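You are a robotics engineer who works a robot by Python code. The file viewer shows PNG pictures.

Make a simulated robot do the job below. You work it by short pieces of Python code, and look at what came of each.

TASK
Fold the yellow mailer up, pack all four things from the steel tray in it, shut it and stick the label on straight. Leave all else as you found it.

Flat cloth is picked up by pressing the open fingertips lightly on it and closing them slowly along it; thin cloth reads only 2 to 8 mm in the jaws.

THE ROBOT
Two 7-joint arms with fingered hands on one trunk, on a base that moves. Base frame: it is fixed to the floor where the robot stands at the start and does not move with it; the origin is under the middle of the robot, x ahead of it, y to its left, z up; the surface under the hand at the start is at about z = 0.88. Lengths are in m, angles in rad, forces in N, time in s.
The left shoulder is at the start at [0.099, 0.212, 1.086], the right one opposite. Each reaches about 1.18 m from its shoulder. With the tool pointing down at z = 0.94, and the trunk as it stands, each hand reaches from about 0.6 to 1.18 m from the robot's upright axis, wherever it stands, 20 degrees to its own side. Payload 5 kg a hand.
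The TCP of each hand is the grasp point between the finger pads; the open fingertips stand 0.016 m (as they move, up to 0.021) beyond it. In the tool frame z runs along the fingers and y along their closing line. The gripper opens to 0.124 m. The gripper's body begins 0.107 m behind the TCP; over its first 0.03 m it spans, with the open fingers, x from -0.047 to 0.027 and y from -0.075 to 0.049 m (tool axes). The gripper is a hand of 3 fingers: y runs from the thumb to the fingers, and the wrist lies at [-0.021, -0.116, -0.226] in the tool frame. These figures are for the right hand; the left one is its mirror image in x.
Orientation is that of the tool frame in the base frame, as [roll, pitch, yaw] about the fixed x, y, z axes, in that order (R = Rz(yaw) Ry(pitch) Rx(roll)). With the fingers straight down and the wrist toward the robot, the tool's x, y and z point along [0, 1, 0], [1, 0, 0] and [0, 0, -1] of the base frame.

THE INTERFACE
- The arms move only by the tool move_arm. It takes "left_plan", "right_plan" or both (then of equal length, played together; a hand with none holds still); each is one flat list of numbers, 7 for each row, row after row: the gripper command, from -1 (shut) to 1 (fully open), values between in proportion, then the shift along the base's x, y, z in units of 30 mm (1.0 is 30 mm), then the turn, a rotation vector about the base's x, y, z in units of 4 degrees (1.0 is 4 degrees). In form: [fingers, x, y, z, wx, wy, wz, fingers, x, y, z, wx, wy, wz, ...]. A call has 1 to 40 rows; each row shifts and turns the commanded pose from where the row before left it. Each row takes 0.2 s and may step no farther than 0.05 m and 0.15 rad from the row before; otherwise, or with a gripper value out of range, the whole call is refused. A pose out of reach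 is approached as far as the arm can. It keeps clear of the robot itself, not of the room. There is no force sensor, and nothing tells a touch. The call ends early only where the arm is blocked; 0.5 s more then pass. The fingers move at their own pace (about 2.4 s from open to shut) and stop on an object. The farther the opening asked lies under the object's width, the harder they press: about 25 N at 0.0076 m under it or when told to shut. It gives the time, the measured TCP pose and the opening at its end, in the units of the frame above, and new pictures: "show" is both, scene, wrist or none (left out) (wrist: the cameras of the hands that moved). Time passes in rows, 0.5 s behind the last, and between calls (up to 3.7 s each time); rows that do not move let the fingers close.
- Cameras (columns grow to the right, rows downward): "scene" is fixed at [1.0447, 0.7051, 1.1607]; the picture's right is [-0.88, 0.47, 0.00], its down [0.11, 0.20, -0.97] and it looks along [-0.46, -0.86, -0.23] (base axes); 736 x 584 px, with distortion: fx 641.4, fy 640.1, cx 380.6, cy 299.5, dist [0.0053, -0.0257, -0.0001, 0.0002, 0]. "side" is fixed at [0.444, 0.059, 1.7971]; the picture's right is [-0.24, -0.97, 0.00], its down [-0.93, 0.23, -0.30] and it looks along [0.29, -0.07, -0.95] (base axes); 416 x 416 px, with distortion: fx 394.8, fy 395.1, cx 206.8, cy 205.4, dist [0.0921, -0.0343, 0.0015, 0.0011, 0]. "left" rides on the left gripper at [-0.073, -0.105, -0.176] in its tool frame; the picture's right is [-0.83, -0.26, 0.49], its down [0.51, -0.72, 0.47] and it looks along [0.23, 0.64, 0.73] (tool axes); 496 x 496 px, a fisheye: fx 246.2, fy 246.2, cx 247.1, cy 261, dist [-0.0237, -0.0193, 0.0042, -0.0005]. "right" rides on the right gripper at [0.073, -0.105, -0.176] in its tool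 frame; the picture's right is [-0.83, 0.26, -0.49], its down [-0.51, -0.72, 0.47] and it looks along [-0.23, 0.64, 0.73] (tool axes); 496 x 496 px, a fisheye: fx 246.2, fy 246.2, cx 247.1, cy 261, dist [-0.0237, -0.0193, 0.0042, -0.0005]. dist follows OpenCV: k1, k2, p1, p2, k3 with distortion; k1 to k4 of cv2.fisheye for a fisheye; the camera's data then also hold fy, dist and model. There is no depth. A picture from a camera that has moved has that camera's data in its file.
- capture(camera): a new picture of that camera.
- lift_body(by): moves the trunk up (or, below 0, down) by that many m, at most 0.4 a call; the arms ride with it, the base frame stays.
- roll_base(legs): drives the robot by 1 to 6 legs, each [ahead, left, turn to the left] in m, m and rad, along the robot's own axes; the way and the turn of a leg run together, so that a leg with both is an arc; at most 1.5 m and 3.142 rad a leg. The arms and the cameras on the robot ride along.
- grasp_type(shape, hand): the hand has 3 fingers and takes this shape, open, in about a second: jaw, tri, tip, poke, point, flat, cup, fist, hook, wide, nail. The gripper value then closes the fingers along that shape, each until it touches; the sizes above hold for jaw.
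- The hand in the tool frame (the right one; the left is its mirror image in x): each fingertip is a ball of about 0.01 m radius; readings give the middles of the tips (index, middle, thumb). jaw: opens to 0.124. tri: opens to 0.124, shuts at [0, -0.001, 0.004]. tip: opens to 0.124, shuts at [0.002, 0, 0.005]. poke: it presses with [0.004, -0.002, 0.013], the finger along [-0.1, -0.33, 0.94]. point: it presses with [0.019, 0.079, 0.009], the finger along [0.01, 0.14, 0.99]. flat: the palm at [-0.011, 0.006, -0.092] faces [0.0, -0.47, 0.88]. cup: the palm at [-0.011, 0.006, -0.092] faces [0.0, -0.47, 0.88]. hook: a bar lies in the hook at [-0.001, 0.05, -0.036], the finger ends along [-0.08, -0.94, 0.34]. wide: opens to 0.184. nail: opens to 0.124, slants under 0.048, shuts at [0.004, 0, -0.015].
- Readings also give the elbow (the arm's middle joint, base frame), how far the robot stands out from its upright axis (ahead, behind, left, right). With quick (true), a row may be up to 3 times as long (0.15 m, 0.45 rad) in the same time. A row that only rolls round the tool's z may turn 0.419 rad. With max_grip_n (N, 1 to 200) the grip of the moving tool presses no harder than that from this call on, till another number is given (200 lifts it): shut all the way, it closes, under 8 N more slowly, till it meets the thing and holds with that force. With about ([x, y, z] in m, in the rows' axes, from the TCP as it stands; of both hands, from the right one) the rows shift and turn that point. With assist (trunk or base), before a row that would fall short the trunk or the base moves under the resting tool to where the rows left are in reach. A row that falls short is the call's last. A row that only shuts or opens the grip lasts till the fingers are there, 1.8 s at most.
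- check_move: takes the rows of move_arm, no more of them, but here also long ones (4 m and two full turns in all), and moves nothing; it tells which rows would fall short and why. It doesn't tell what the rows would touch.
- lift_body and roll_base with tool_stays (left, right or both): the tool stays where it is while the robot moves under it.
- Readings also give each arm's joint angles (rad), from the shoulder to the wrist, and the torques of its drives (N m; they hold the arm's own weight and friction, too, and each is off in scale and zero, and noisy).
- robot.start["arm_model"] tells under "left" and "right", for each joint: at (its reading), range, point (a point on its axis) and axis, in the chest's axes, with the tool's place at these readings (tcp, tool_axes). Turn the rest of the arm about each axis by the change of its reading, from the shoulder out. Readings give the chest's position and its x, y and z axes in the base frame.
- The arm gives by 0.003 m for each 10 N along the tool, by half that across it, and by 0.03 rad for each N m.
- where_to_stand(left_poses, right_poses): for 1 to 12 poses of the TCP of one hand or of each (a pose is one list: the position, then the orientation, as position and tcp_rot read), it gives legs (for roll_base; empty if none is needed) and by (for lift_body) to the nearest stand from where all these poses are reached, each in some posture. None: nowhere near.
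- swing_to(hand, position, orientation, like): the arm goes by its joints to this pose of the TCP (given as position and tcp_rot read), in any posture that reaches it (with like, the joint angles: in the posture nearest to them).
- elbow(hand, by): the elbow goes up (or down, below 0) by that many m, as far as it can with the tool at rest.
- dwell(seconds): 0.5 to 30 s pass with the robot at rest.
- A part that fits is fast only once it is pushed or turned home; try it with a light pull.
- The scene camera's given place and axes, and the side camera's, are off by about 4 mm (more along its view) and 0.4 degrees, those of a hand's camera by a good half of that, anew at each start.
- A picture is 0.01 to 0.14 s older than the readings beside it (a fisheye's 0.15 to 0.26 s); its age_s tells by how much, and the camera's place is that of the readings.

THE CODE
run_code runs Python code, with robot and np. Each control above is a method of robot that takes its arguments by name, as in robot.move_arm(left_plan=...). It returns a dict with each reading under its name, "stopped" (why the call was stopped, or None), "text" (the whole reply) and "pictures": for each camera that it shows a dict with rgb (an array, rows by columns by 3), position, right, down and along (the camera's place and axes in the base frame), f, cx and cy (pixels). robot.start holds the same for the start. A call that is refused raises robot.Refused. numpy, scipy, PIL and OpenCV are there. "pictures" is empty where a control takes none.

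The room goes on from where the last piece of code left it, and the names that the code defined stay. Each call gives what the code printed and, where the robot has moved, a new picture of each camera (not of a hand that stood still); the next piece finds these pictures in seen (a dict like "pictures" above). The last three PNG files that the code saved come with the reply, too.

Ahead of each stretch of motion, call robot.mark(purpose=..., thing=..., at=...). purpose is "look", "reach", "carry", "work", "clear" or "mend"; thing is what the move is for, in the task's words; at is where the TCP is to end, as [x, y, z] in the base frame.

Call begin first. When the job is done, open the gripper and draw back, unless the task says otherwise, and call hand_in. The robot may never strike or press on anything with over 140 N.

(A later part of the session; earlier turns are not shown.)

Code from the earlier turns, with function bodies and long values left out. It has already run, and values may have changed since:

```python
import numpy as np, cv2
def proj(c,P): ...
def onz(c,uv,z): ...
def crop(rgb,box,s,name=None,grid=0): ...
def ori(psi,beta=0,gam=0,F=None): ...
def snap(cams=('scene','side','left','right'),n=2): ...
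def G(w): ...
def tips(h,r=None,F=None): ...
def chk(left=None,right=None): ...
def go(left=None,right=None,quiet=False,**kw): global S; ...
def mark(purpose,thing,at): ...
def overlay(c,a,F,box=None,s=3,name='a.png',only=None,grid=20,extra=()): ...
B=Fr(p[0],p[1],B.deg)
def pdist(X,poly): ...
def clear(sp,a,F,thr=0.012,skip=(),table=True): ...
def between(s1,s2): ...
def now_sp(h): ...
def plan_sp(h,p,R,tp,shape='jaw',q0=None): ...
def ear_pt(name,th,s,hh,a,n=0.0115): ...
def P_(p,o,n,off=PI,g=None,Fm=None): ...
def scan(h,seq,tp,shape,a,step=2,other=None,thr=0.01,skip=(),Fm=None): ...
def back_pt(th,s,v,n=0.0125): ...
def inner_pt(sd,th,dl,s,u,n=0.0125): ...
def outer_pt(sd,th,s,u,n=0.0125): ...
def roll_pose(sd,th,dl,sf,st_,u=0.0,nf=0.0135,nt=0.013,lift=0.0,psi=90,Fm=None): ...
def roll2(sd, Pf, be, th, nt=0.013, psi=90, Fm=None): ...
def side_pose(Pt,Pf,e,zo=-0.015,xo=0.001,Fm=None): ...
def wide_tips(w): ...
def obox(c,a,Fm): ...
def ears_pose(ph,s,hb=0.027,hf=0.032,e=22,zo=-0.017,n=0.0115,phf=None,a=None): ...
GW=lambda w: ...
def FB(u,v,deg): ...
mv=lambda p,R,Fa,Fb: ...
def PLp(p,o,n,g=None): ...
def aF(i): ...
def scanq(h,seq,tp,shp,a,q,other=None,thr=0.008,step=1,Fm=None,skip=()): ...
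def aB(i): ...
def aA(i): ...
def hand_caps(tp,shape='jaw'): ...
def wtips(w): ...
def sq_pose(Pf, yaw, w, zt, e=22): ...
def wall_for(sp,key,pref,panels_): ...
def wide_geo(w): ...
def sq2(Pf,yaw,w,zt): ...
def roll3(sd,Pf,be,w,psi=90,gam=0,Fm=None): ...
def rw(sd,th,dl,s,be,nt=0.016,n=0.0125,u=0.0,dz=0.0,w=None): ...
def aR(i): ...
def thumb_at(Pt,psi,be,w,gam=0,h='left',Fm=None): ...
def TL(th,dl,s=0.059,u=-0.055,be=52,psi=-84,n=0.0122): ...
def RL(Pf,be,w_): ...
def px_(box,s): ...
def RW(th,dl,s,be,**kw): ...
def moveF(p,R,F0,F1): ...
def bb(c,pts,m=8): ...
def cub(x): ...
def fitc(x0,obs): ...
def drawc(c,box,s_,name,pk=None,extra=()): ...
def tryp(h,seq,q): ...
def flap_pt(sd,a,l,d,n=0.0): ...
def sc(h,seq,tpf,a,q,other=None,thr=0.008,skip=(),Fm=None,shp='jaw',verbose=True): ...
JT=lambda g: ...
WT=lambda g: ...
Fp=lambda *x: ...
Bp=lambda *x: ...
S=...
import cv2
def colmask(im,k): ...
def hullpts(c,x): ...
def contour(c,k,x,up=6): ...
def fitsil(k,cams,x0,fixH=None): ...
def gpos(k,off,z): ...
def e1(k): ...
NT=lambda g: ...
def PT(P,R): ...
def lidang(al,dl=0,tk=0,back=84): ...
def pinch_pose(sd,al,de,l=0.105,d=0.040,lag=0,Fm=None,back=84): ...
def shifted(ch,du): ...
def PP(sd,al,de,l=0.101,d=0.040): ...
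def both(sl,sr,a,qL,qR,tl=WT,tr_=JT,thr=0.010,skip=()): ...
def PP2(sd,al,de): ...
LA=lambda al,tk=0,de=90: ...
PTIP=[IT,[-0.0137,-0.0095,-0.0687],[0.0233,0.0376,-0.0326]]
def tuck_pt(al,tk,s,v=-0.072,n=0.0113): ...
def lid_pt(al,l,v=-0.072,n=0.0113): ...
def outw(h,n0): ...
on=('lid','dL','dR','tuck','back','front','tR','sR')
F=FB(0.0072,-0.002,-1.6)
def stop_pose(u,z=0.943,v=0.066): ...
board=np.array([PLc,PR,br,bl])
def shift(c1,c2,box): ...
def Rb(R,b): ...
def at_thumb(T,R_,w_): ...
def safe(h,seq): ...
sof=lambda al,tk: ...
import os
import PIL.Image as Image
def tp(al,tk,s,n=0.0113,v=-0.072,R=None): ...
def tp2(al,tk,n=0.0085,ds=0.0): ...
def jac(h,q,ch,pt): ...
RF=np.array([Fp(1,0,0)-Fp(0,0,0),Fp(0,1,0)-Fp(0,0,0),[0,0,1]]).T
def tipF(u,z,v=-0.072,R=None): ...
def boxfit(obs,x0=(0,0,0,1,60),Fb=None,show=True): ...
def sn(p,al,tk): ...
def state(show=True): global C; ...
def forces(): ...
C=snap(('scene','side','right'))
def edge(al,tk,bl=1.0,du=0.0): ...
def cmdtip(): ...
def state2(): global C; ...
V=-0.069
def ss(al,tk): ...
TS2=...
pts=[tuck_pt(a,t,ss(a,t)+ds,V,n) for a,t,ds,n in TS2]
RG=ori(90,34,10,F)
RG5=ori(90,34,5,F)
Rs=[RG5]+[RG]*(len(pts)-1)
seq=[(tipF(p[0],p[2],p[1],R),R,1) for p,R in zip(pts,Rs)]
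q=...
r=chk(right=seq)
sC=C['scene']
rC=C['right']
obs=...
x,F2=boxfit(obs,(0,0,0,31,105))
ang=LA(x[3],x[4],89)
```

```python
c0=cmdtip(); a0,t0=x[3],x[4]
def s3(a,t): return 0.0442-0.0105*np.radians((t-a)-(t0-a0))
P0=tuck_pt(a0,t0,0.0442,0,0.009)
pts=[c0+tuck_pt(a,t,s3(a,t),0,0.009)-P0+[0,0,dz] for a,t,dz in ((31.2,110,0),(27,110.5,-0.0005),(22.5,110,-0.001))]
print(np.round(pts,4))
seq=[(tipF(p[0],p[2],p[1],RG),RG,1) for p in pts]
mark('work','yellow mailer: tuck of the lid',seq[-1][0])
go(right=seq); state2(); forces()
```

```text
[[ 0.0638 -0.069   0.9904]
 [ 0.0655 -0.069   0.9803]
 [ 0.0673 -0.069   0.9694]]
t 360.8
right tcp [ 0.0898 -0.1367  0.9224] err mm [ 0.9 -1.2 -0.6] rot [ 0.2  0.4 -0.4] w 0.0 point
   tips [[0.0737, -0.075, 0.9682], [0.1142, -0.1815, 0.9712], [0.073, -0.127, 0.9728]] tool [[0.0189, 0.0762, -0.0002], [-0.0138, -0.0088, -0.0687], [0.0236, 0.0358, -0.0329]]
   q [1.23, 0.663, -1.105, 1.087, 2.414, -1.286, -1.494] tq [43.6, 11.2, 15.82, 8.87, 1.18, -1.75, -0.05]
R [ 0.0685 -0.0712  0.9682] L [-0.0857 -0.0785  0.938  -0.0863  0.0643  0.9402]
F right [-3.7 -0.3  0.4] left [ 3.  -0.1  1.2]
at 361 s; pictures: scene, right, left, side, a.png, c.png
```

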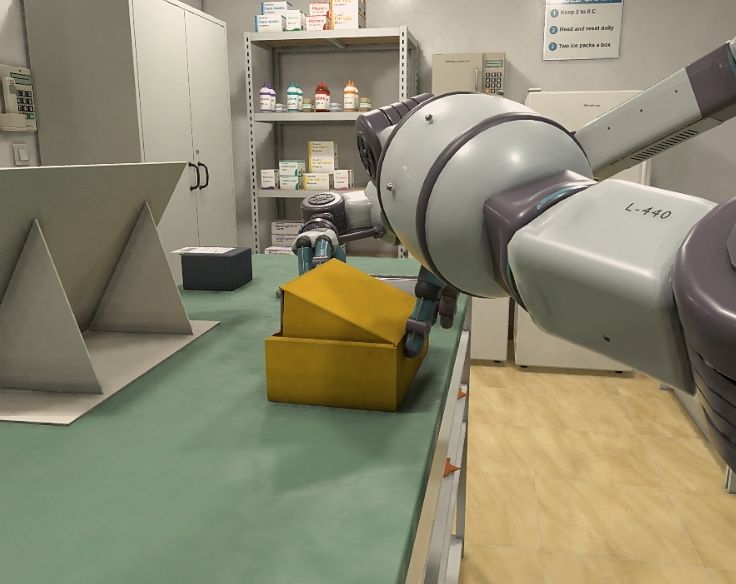

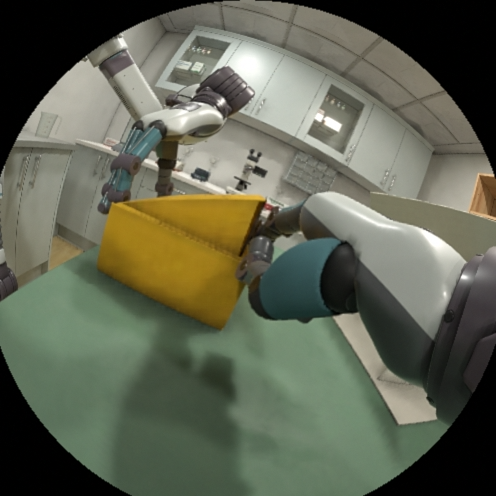

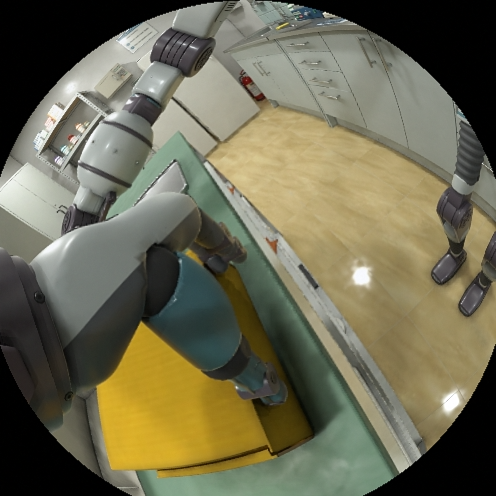

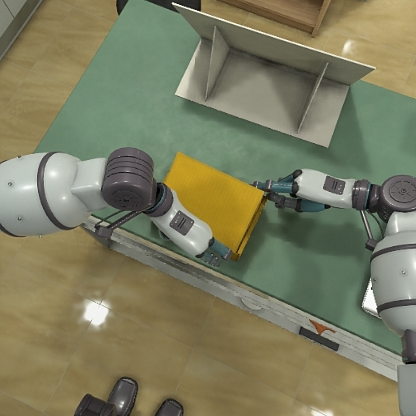

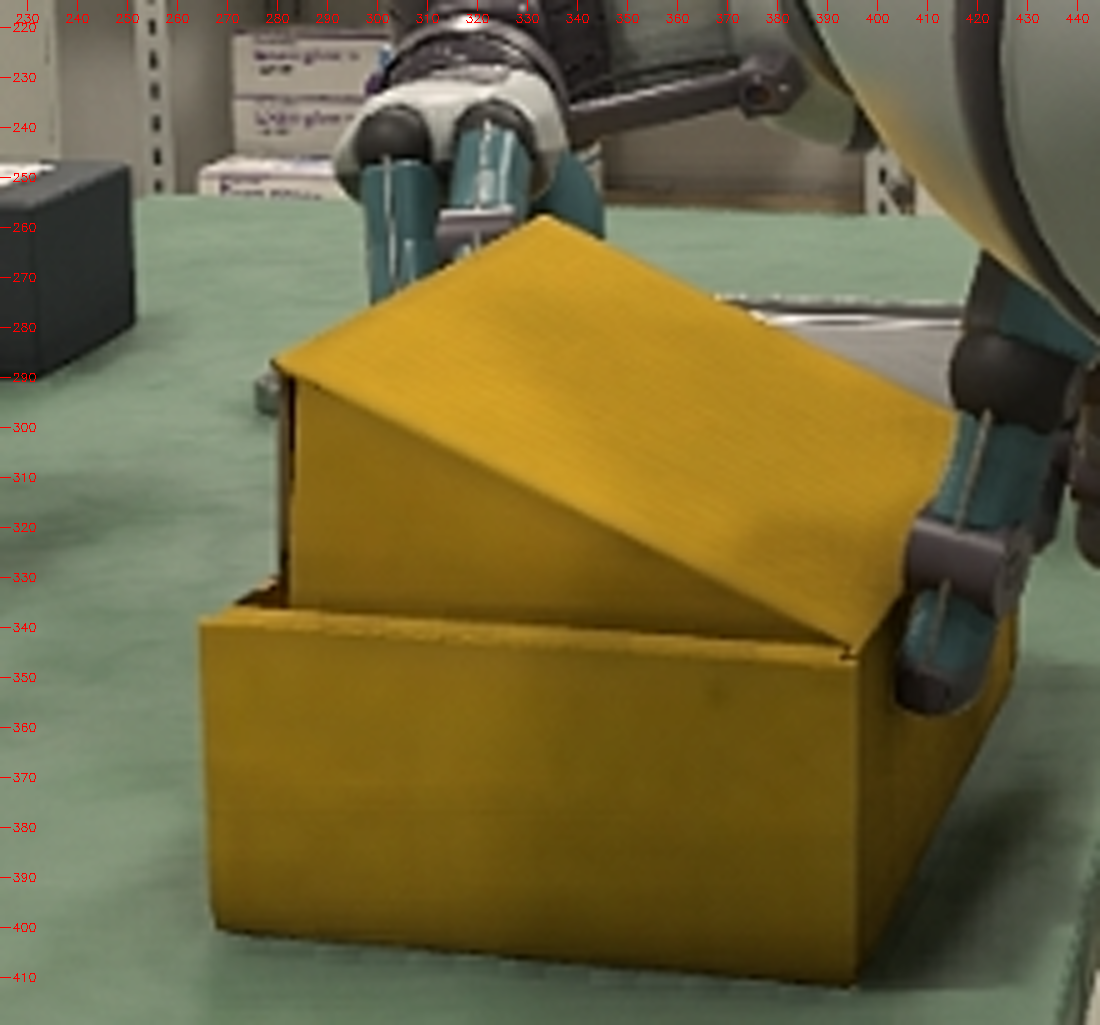

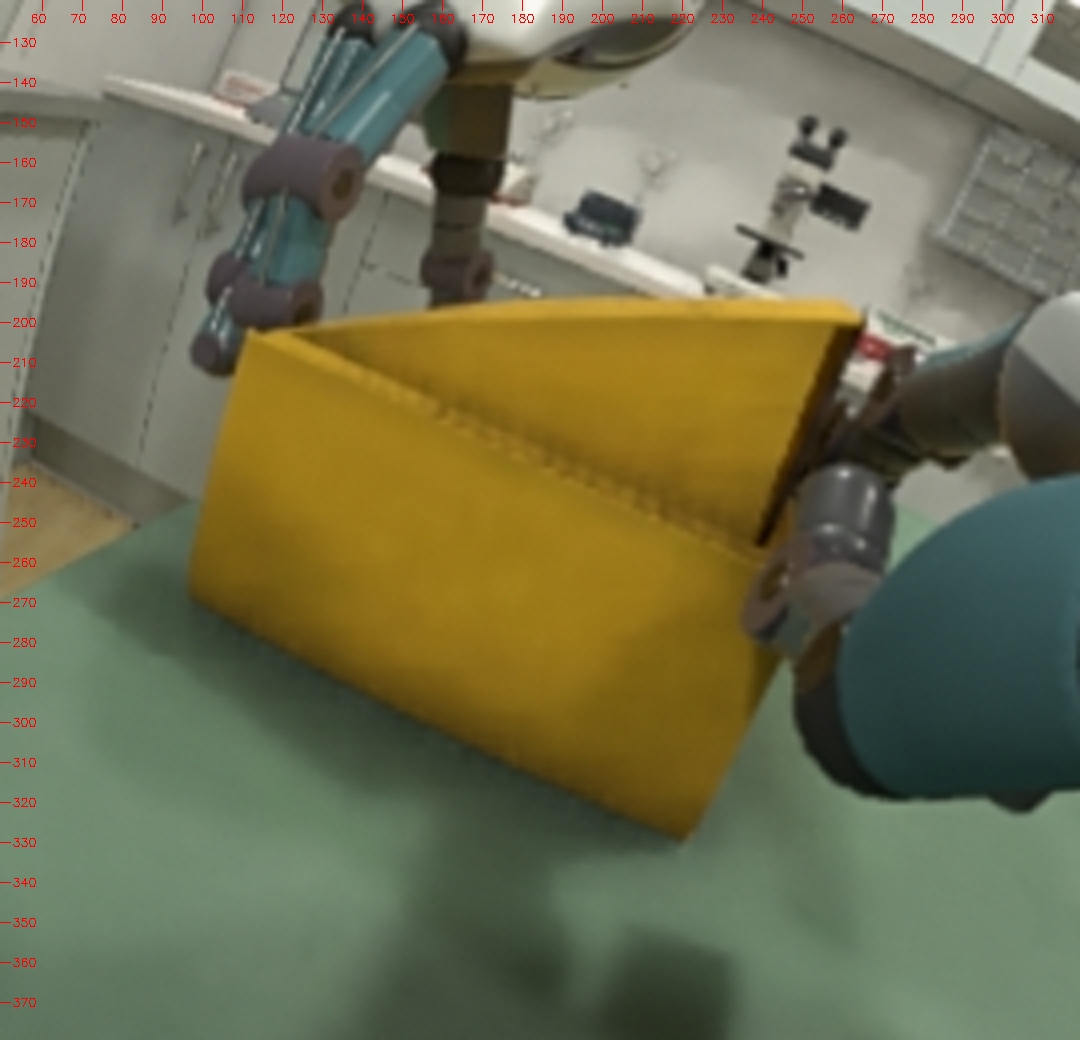

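```python
sC=C['scene']; rC=C['right']
obs=[(sC,('b',0.074,0.1135,0.878),(267.8,401)),(sC,('b',-0.074,0.1135,0.878),(396.2,412)),(sC,('b',0.074,0.1135,0.955),(264.6,339.3)),(sC,('b',-0.074,0.1135,0.955),(396.5,347)),
(rC,('b',0.074,-0.1135,0.878),(221,330)),(rC,('b',-0.074,-0.1135,0.878),(96.5,268)),(rC,('b',-0.074,-0.1135,0.955),(111.5,202)),
(sC,('t',0,0.099),(279.5,287)),(sC,('t',0,-0.099),(333.5,258.3)),(sC,('t',0.045,0.097),(281.3,322)),(rC,('t',0,-0.099),(265.5,198.5))]
x,F2=boxfit(obs,(0,0,0,23,110))
print(tuck_pt(x[3],x[4],0.067,0,0))
crop(sC['rgb'],(258,280,320,345),15,'a.png',5)
```

```text
[ -0.0013  -0.0002  -0.081   23.0666 110.7986] [ 0.8  1.2 -1.2  1.3  1.3 -1.3 -1.1 -0.5 -1.6  0.1 -0.7  1.3  1.1 -0.9  1.  -1.3 -2.1 -0.9 -0.2  1.9  0.1 -0.1]
[0.0627 0.     0.9458]
at 361 s; pictures: a.png
```

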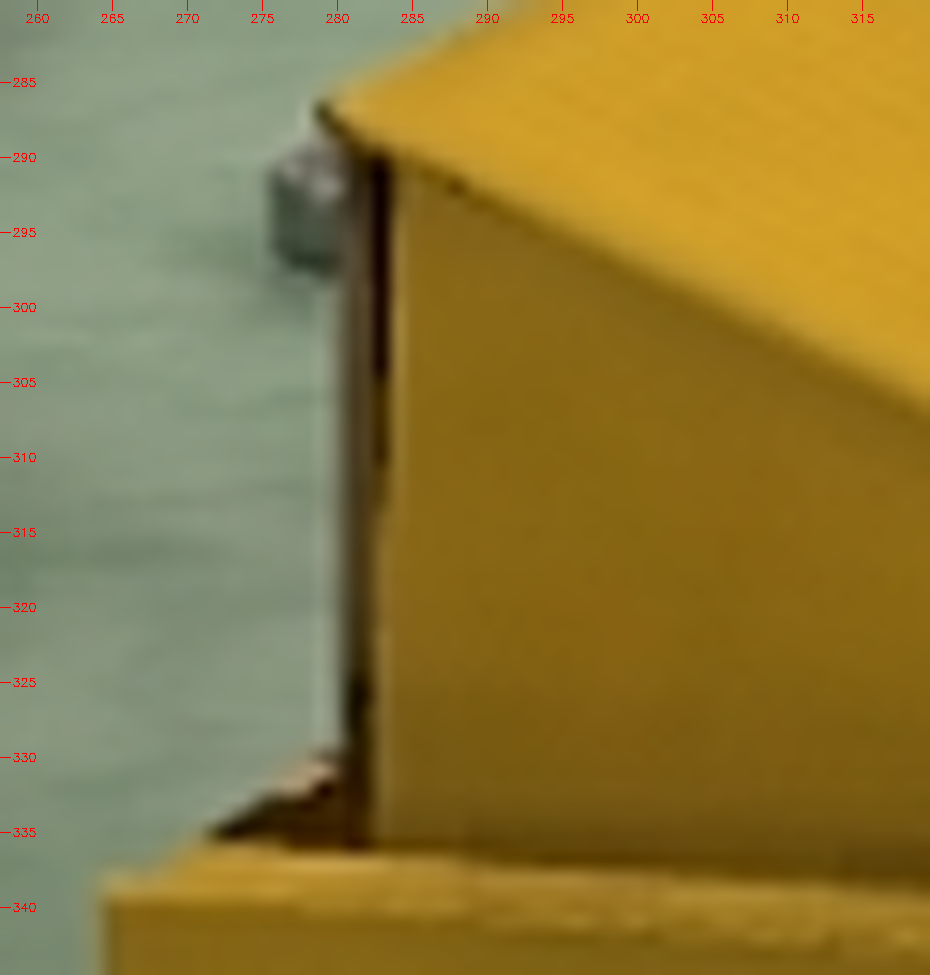

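```python
R28=ori(90,28,0,F); R31=ori(90,31,5,F)
P=[(0.080,-0.069,0.9705,RG),(0.090,-0.069,0.985,RG),(0.082,-0.067,1.020,R31),(0.055,-0.064,1.032,R28)]
for a,n in ((23,0.016),(19,0.009),(13,0.008),(7,0.007),(2.5,0.0065),(0,0.006)):
    p=lid_pt(a,0.125,-0.062,n); P.append((p[0],p[1],p[2],R28))
seq=[(tipF(u,z,v,R),R,1) for u,v,z,R in P]
print(np.round([p[:3] for p in P],4))
q=np.array(S['right_joint angles'])
AA=[(23,104)]*5+[(19,101),(13,97),(7,93),(2.5,91),(0,90)]
for (a,t),s_ in zip(AA,seq):
    sp,q=plan_sp('right',s_[0],s_[1],PTIP,'point',q)
    print(a,q.round(2),clear(sp,LA(a,t,89),F,0.006), round(between(sp,now_sp('left'))[0],3) if isinstance(between(sp,now_sp('left')),tuple) else between(sp,now_sp('left')))
seq=safe('right',seq); r=chk(right=seq)
```

```text
[[ 0.08   -0.069   0.9705]
 [ 0.09   -0.069   0.985 ]
 [ 0.082  -0.067   1.02  ]
 [ 0.055  -0.064   1.032 ]
 [ 0.0368 -0.062   1.02  ]
 [ 0.0432 -0.062   1.0057]
 [ 0.048  -0.062   0.9924]
 [ 0.0512 -0.062   0.9787]
 [ 0.0526 -0.062   0.9684]
 [ 0.053  -0.062   0.9625]]
Traceback (most recent call last):
  File "code212", line 11, in <module>
    print(a,q.round(2),clear(sp,LA(a,t,89),F,0.006), round(between(sp,now_sp('left'))[0],3) if isinstance(between(sp,now_sp('left')),tuple) else between(sp,now_sp('left')))
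                                                     ~~~~~^^^^^^^^^^^^^^^^^^^^^^^^^^^^^^^^^
TypeError: type str doesn't define __round__ method
at 361 s; pictures: none, as the robot has not moved
```

```python
q=np.array(S['right_joint angles'])
for (a,t),s_ in zip(AA,seq):
    sp,q=plan_sp('right',s_[0],s_[1],PTIP,'point',q)
    print(a,q.round(2),clear(sp,LA(a,t,89),F,0.006), between(sp,now_sp('left')))
seq=safe('right',seq); r=chk(right=seq)
```

```text
23 [ 1.25  0.64 -1.11  1.04  2.41 -1.31 -1.51] {'idx3/tuck': 2, 'idx3/front': 5} ('idx3', 'mid2', 148)
23 [ 1.27  0.63 -1.11  1.01  2.41 -1.33 -1.5 ] {} ('idx3', 'mid2', 159)
23 [ 1.29  0.72 -1.11  1.22  2.35 -1.19 -1.41] {} ('idx3', 'palm', 148)
23 [ 1.28  0.82 -1.12  1.43  2.28 -1.05 -1.34] {} ('idx3', 'palm', 120)
23 [ 1.25  0.85 -1.12  1.48  2.28 -1.02 -1.34] {'idx3/lid': 5} ('idx3', 'palm', 103)
19 [ 1.24  0.83 -1.12  1.44  2.28 -1.02 -1.37] {'idx3/lid': -2} ('idx2', 'palm', 111)
13 [ 1.23  0.81 -1.12  1.41  2.28 -1.03 -1.4 ] {'idx3/lid': -3} ('th3', 'mid1', 115)
7 [ 1.22  0.8  -1.12  1.38  2.28 -1.03 -1.42] {'idx3/lid': -4} ('th3', 'mid2', 117)
2.5 [ 1.21  0.79 -1.12  1.36  2.28 -1.03 -1.44] {'idx3/lid': -5} ('th3', 'mid2', 118)
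0 [ 1.2   0.78 -1.12  1.35  2.29 -1.03 -1.45] {'idx3/lid': -5, 'th3/sR': 4, 'th3/tR': 4, 'th3/iR': 5, 'th3/lid': 6, 'th3/dR': 6} ('th3', 'mid2', 117)
check: every row is in reach
right fingertips at the last pose, as now bent (base frame): [[0.703, -0.089, 0.962], [0.659, -0.193, 0.982], [0.668, -0.126, 0.972]]
at 361 s; pictures: scene, side
```

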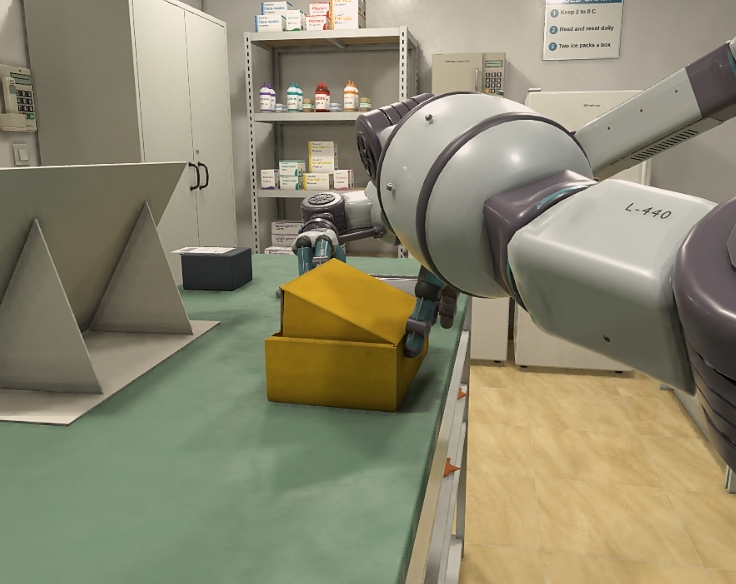

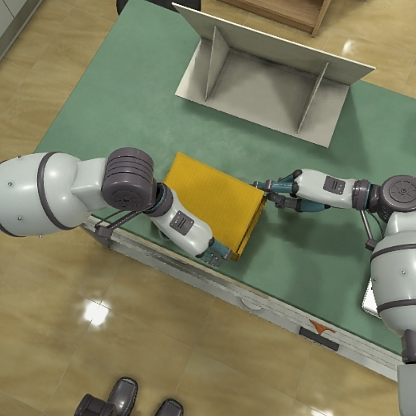

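```python
print(len(seq))
mark('reach','yellow mailer: lid',seq[3][0])
go(right=seq[:4]); state2()
```

```text
10
t 362.1
right tcp [ 0.077  -0.1367  0.9948] err mm [ 0.  -0.5 -0.4] rot [-0.3  0.2 -0.2] w 0.0 point
   tips [[0.0601, -0.0671, 1.0319], [0.0897, -0.1769, 1.0515], [0.0541, -0.1196, 1.0407]] tool [[0.0193, 0.0783, -0.0007], [-0.0138, -0.0088, -0.0687], [0.0236, 0.0358, -0.0329]]
   q [1.281, 0.827, -1.121, 1.428, 2.283, -1.049, -1.337] tq [43.43, 10.59, 20.54, 6.96, 1.4, -0.29, 0.06]
R [ 0.0547 -0.0636  1.0319] L [-0.0835 -0.0768  0.939  -0.0851  0.0657  0.9406]
at 362 s; pictures: scene, right, side, a.png, c.png
```

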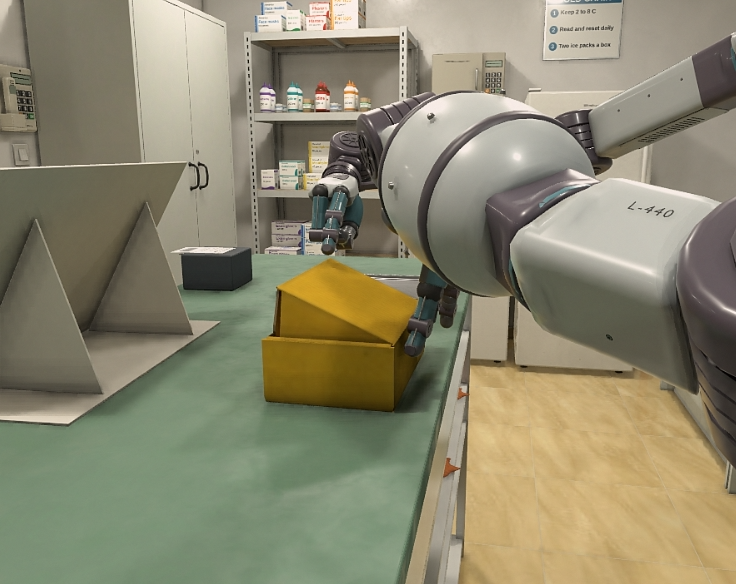

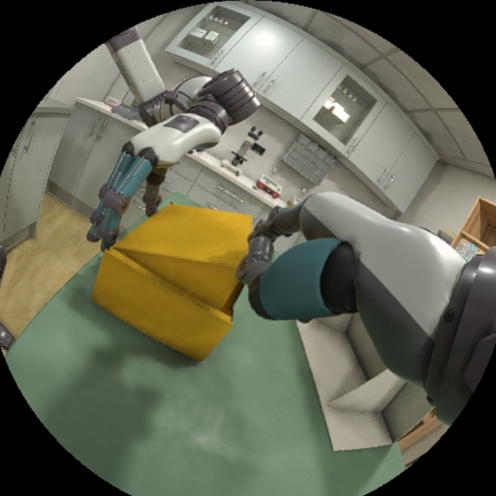

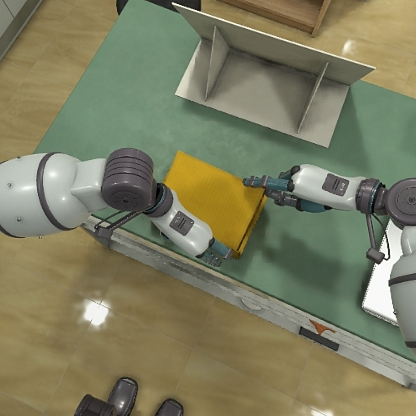

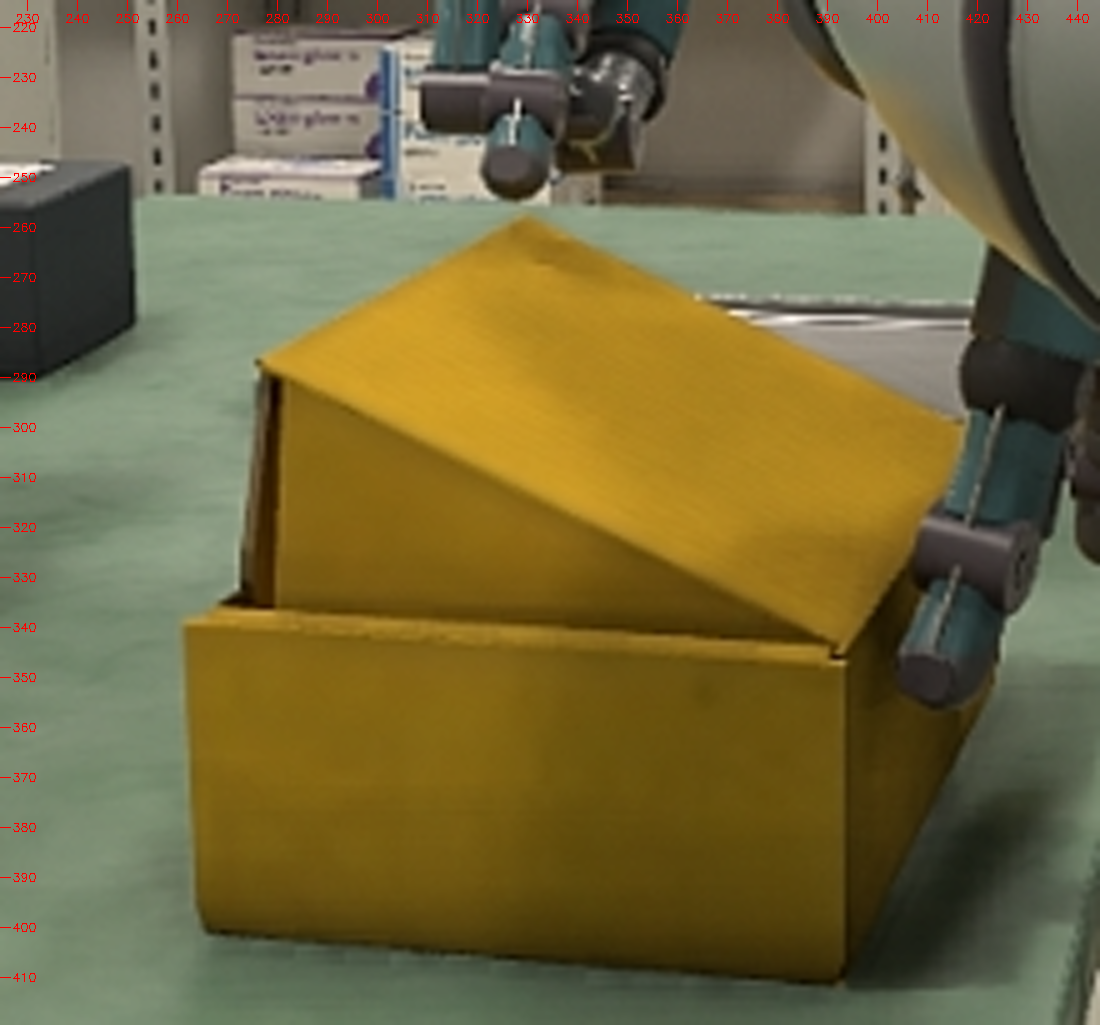

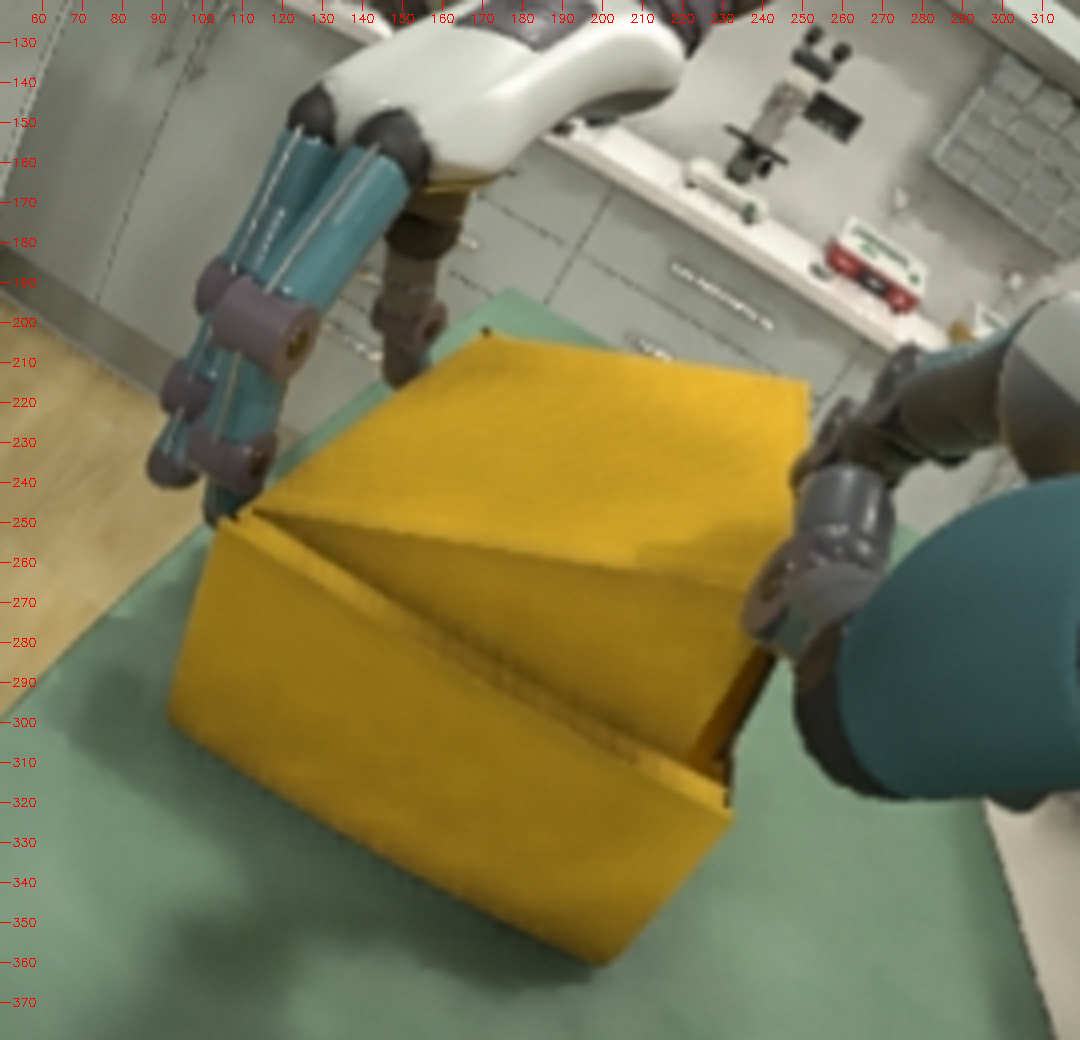

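```python
print(S['left_position'],S['left_tcp_rot'],S['left_joint angles'],S['chest position'])
s2=[(p+RF[:,0]*0.003,R,g) for p,R,g in seq[4:]]
mark('work','yellow mailer: lid',s2[-1][0])
go(right=s2); state2(); forces()
```

```text
[0.6303, 0.0486, 0.9425] [3.14, -0.103, -0.804] [1.098, 0.641, -1.019, 1.941, 1.36, -1.234, -0.696] [0.201, 0.3901, 1.3461]
t 363.8
right tcp [ 0.0786 -0.1347  0.9267] err mm [ 0.6 -0.4  1.1] rot [0.4 0.4 0.1] w 0.0 point
   tips [[0.0619, -0.0647, 0.965], [0.0918, -0.1754, 0.9828], [0.0558, -0.1182, 0.9729]] tool [[0.0188, 0.0793, -0.0005], [-0.0138, -0.0088, -0.0687], [0.0236, 0.0358, -0.0329]]
   q [1.204, 0.777, -1.115, 1.337, 2.29, -1.051, -1.449] tq [41.71, 13.54, 17.93, 7.21, 0.76, -0.19, -0.12]
R [ 0.0564 -0.0611  0.965 ] L [-0.0836 -0.0768  0.9392 -0.0846  0.067   0.9407]
F right [ 1.2 -1.5 -0.7] left [-0.1  0.7  1.2]
at 364 s; pictures: scene, right, left, side, a.png, c.png
```

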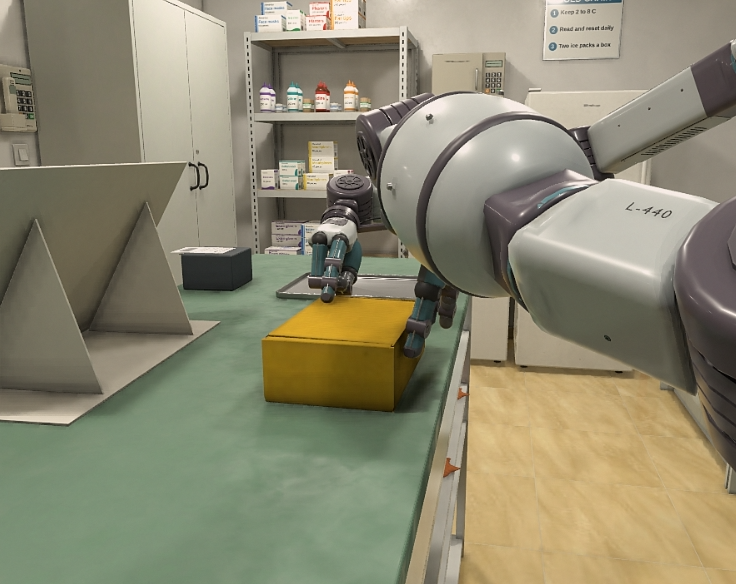

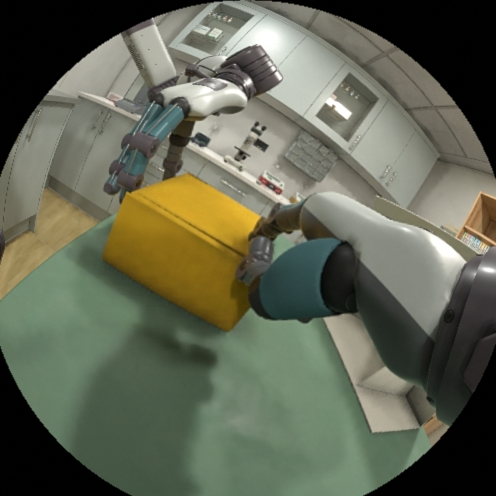

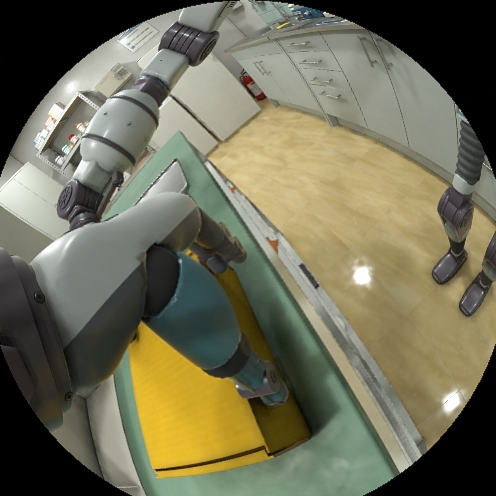

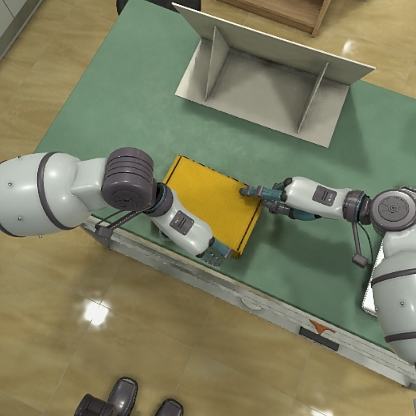

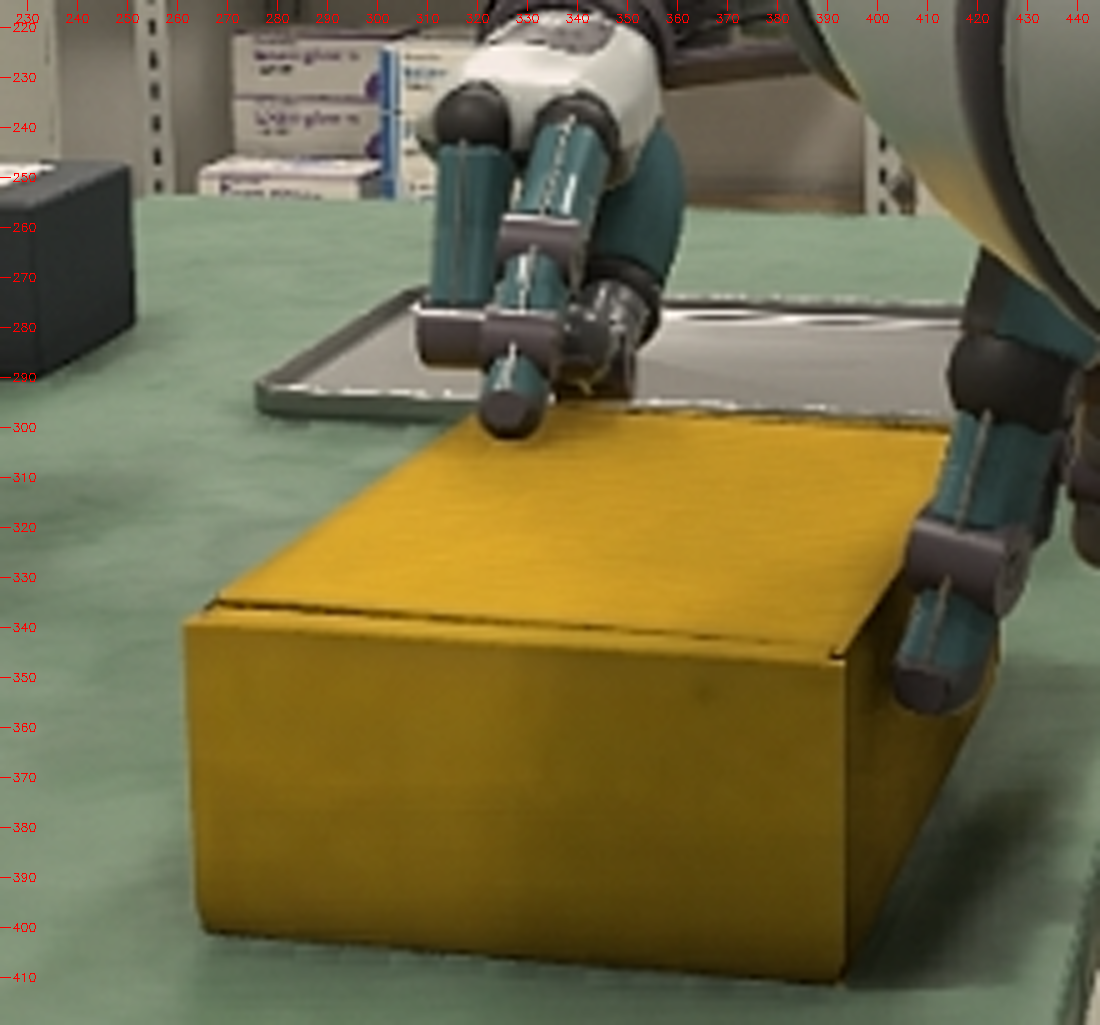

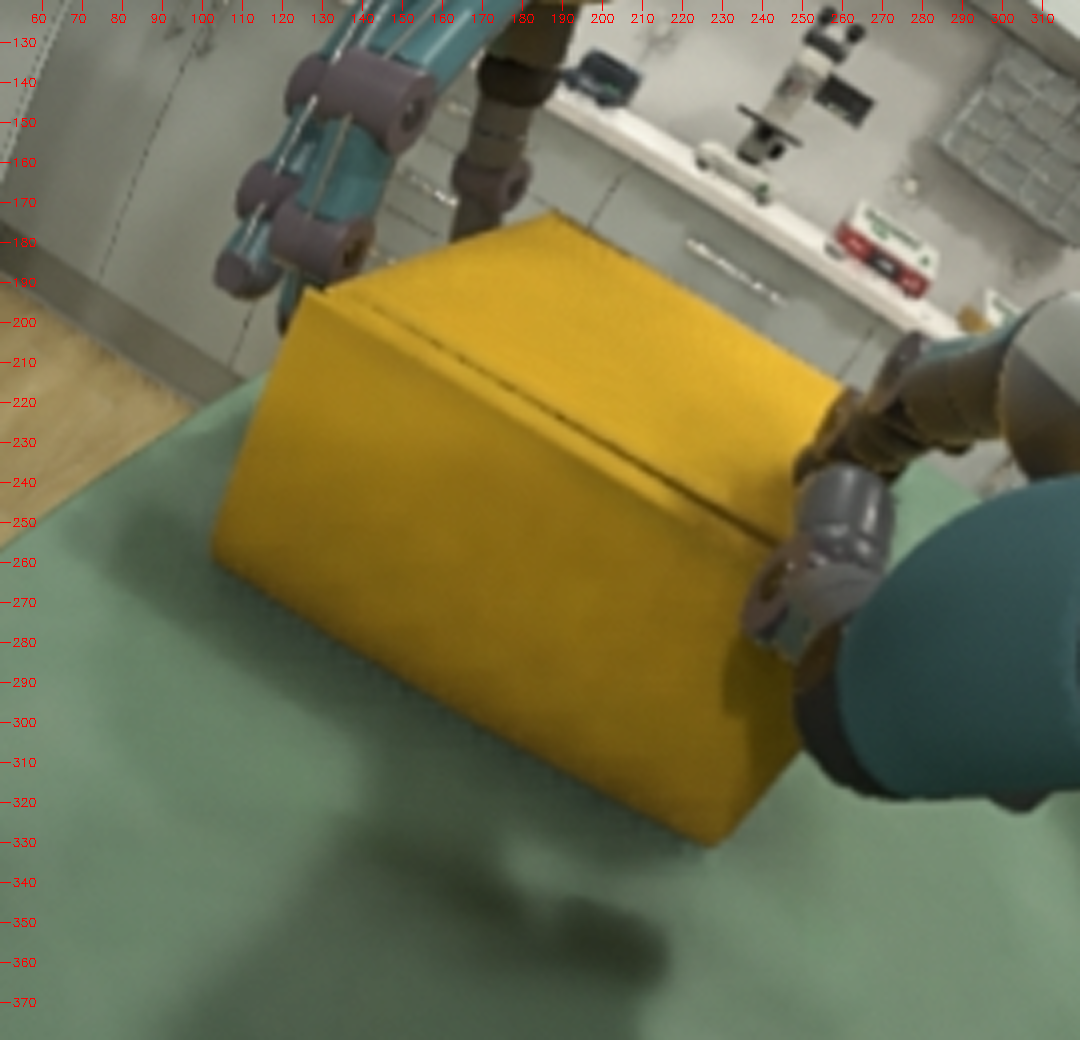

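```python
for nm in ('A0','A1','T1','T2','T3','Cm'):
    d=globals().get(nm)
    if isinstance(d,dict):
        print(nm,{k:(np.round(B.inv(v['position']),3) if isinstance(v,dict) and 'position' in v else type(v)) for k,v in d.items()})
    else: print(nm,type(d))
pk=sorted(os.listdir('/workdir/runs/start0/pics')); print(len(pk),pk[:8],pk[-8:])
Cs=snap(('scene',),6)['scene']
crop(Cs['rgb'],(160,232,270,298),11,'a.png',10)
print(proj(C['side'],Bp(0.42,-0.5,0.95)))
```

```text
A0 {'scene': array([-0.171,  0.767,  1.161]), 'side': array([-0.237, -0.112,  1.797]), 'left': array([-0.248,  0.1  ,  1.22 ]), 'right': array([ 0.038, -0.286,  1.197])}
A1 {'scene': array([-0.171,  0.767,  1.161]), 'side': array([-0.237, -0.112,  1.797]), 'left': array([-0.247,  0.104,  1.47 ]), 'right': array([ 0.04 , -0.284,  1.448])}
T1 {'scene': array([-0.172,  0.764,  1.161]), 'side': array([-0.239, -0.113,  1.799]), 'left': array([-0.11 ,  0.335,  1.242]), 'right': array([-0.025, -0.454,  1.174])}
T2 {'side': array([-0.239, -0.113,  1.799]), 'scene': array([-0.172,  0.764,  1.161]), 'right': array([ 0.045, -0.441,  1.124])}
T3 {'side': array([-0.239, -0.113,  1.799]), 'scene': array([-0.172,  0.764,  1.161]), 'right': array([ 0.079, -0.403,  1.119])}
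Cm {'right': array([-0.032, -0.389,  1.229])}
2424 ['000_left.json', '000_left.png', '000_right.json', '000_right.png', '000_scene.json', '000_scene.png', '000_side.json', '000_side.png'] ['996_scene.json', '996_scene.png', '997_side.json', '997_side.png', '998_side.json', '998_side.png', '999_right.json', '999_right.png']
[478.6124 132.615 ]
at 364 s; pictures: a.png
```

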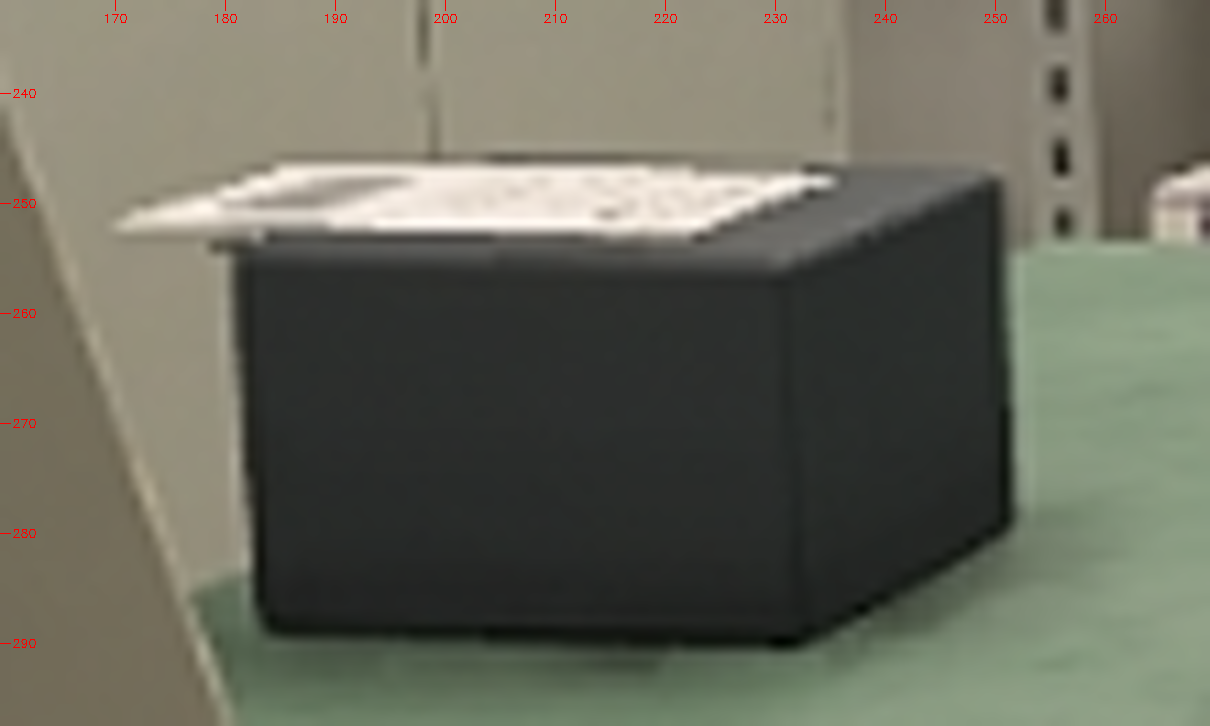

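```python
import json
fs=[f for f in os.listdir('/workdir/runs/start0/pics') if f.endswith('right.json') or f.endswith('left.json')]
j=json.load(open('/workdir/runs/start0/pics/'+fs[0])); print(j)
print({k:(v if k!='rgb' else v.shape) for k,v in C['right'].items()})
```

```text
{'position': [0.8228, 0.3329, 1.2445], 'right': [-0.7177, 0.4744, -0.5097], 'down': [0.6962, 0.4795, -0.5341], 'along': [-0.009, -0.7382, -0.6745], 'f': 246.2, 'cx': 247.1, 'cy': 261.0, 'fy': 246.2, 'dist': [-0.0237, -0.0193, 0.0042, -0.0005], 'model': 'fisheye', 'age_s': 0.185}
{'position': array([ 0.5058, -0.2446,  1.0311]), 'right': array([ 0.6389, -0.535 ,  0.5528]), 'down': array([ 0.1207, -0.6399, -0.7589]), 'along': array([ 0.7597,  0.5516, -0.3443]), 'f': 246.2, 'cx': 247.1, 'cy': 261.0, 'fy': 246.2, 'dist': array([-0.0237, -0.0193,  0.0042, -0.0005]), 'model': 'fisheye', 'age_s': 0.244, 'rgb': (496, 496, 3)}
at 364 s; pictures: none, as the robot has not moved
```

```python
def loadc(f):
    j=json.load(open('/workdir/runs/start0/pics/'+f)); c={k:(np.array(v) if isinstance(v,list) else v) for k,v in j.items()}
    return c
LC=Bp(0.44,-0.5,0.952)
rows=[]
for f in fs:
    c=loadc(f)
    if 'position' not in c: continue
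    d=LC-c['position']; r=np.linalg.norm(d); an=np.degrees(np.arccos(d@c['along']/r))
    if an<57 and r<0.75: rows.append((int(f.split('_')[0]),f,round(r,3),round(an),B.inv(c['position']).round(3)))
rows.sort(key=lambda t:t[0])
groups=[]
for r_ in rows:
    if groups and np.linalg.norm(groups[-1][-1][4]-r_[4])<0.002 and groups[-1][-1][1].split('_')[1]==r_[1].split('_')[1]: groups[-1].append(r_)
    else: groups.append([r_])
print(len(groups))
tiles=[]
for gi,g in enumerate(groups):
    c=loadc(g[-1][1]); ims=[np.array(Image.open('/workdir/runs/start0/pics/'+t[1].replace('.json','.png')).convert('RGB')).astype(float) for t in g]
    c['rgb']=np.mean(ims[-4:],0).astype(np.uint8); g.append(c)
    uv=proj(c,LC); x0,y0=int(uv[0])-50,int(uv[1])-50
    t=Image.fromarray(c['rgb']).crop((x0,y0,x0+100,y0+100)).resize((200,200),Image.BICUBIC)
    a=np.array(t); cv2.putText(a,str(gi),(3,15),0,0.5,(255,0,0),1); tiles.append(a)
    print(gi,len(g)-1,g[0][1:])
while len(tiles)%7: tiles.append(np.zeros((200,200,3),np.uint8))
Image.fromarray(np.vstack([np.hstack(tiles[i:i+7]) for i in range(0,len(tiles),7)])).save('a.png')
```

```text
27
0 6 ('000_right.json', np.float64(0.518), 41, array([ 0.038, -0.286,  1.197]))
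1 4 ('035_right.json', np.float64(0.673), 31, array([ 0.04 , -0.284,  1.448]))
2 3 ('070_right.json', np.float64(0.668), 48, array([0.06 , 0.022, 1.122]))
3 4 ('085_right.json', np.float64(0.666), 49, array([0.042, 0.022, 1.06 ]))
4 8 ('093_right.json', np.float64(0.682), 47, array([0.022, 0.022, 1.083]))
5 6 ('122_right.json', np.float64(0.655), 49, array([ 0.103, -0.002,  1.211]))
6 1 ('141_right.json', np.float64(0.698), 46, array([0.02 , 0.043, 1.078]))
7 3 ('149_right.json', np.float64(0.684), 50, array([0.022, 0.025, 1.084]))
8 3 ('159_right.json', np.float64(0.721), 47, array([-0.012,  0.035,  1.121]))
9 3 ('169_right.json', np.float64(0.749), 54, array([-0.012,  0.071,  1.125]))
10 3 ('179_right.json', np.float64(0.727), 51, array([0.01 , 0.063, 1.119]))
11 3 ('185_right.json', np.float64(0.74), 52, array([0.032, 0.098, 1.106]))
12 3 ('214_right.json', np.float64(0.721), 51, array([0.007, 0.054, 1.112]))
13 3 ('226_right.json', np.float64(0.696), 46, array([-0.053, -0.054,  1.159]))
14 4 ('238_right.json', np.float64(0.727), 52, array([-0.178, -0.153,  1.114]))
15 3 ('696_right.json', np.float64(0.516), 26, array([-0.023, -0.454,  1.175]))
16 3 ('715_right.json', np.float64(0.585), 31, array([-0.121, -0.514,  1.117]))
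17 1 ('719_right.json', np.float64(0.575), 35, array([-0.122, -0.514,  1.075]))
18 2 ('722_right.json', np.float64(0.579), 31, array([-0.116, -0.513,  1.112]))
19 3 ('738_right.json', np.float64(0.434), 27, array([ 0.047, -0.44 ,  1.126]))
20 2 ('742_right.json', np.float64(0.411), 35, array([ 0.047, -0.437,  1.054]))
21 2 ('747_right.json', np.float64(0.42), 32, array([ 0.047, -0.437,  1.085]))
22 3 ('764_right.json', np.float64(0.453), 18, array([-0.002, -0.411,  1.003]))
23 3 ('772_right.json', np.float64(0.447), 20, array([ 0.003, -0.41 ,  0.987]))
24 3 ('780_right.json', np.float64(0.499), 20, array([-0.052, -0.419,  0.985]))
25 3 ('789_right.json', np.float64(0.408), 23, array([ 0.081, -0.403,  1.12 ]))
26 2 ('795_right.json', np.float64(0.396), 27, array([ 0.08 , -0.402,  1.085]))
at 364 s; pictures: a.png
```

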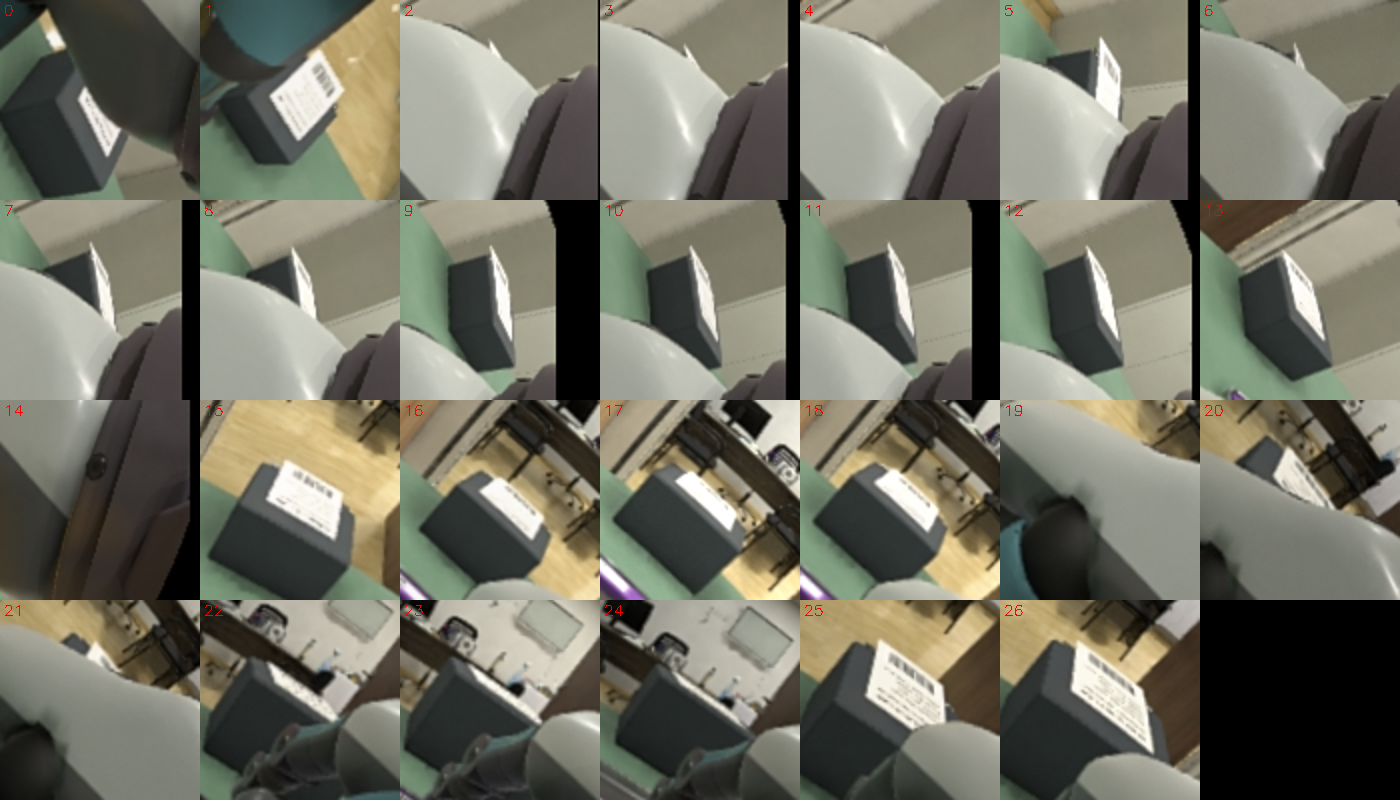

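```python
LV={i:groups[i][-1] for i in (1,13,15,25,26,12,5,16)}
def tile(c,half,s):
    uv=proj(c,Bp(0.43,-0.5,0.935)); x0,y0=int(uv[0])-half,int(uv[1])-half
    crop(c['rgb'],(x0,y0,x0+2*half,y0+2*half),s,'t.png',10); return np.array(Image.open('t.png').convert('RGB'))
Image.fromarray(np.hstack([tile(LV[1],40,10),tile(LV[15],50,8)])).save('a.png')
Image.fromarray(np.hstack([tile(LV[25],50,8),tile(LV[26],50,8)])).save('b.png')
Image.fromarray(np.hstack([tile(LV[13],40,10),tile(LV[12],40,10)])).save('c.png')
os.remove('t.png')
```

```text
at 364 s; pictures: a.png, b.png, c.png
```

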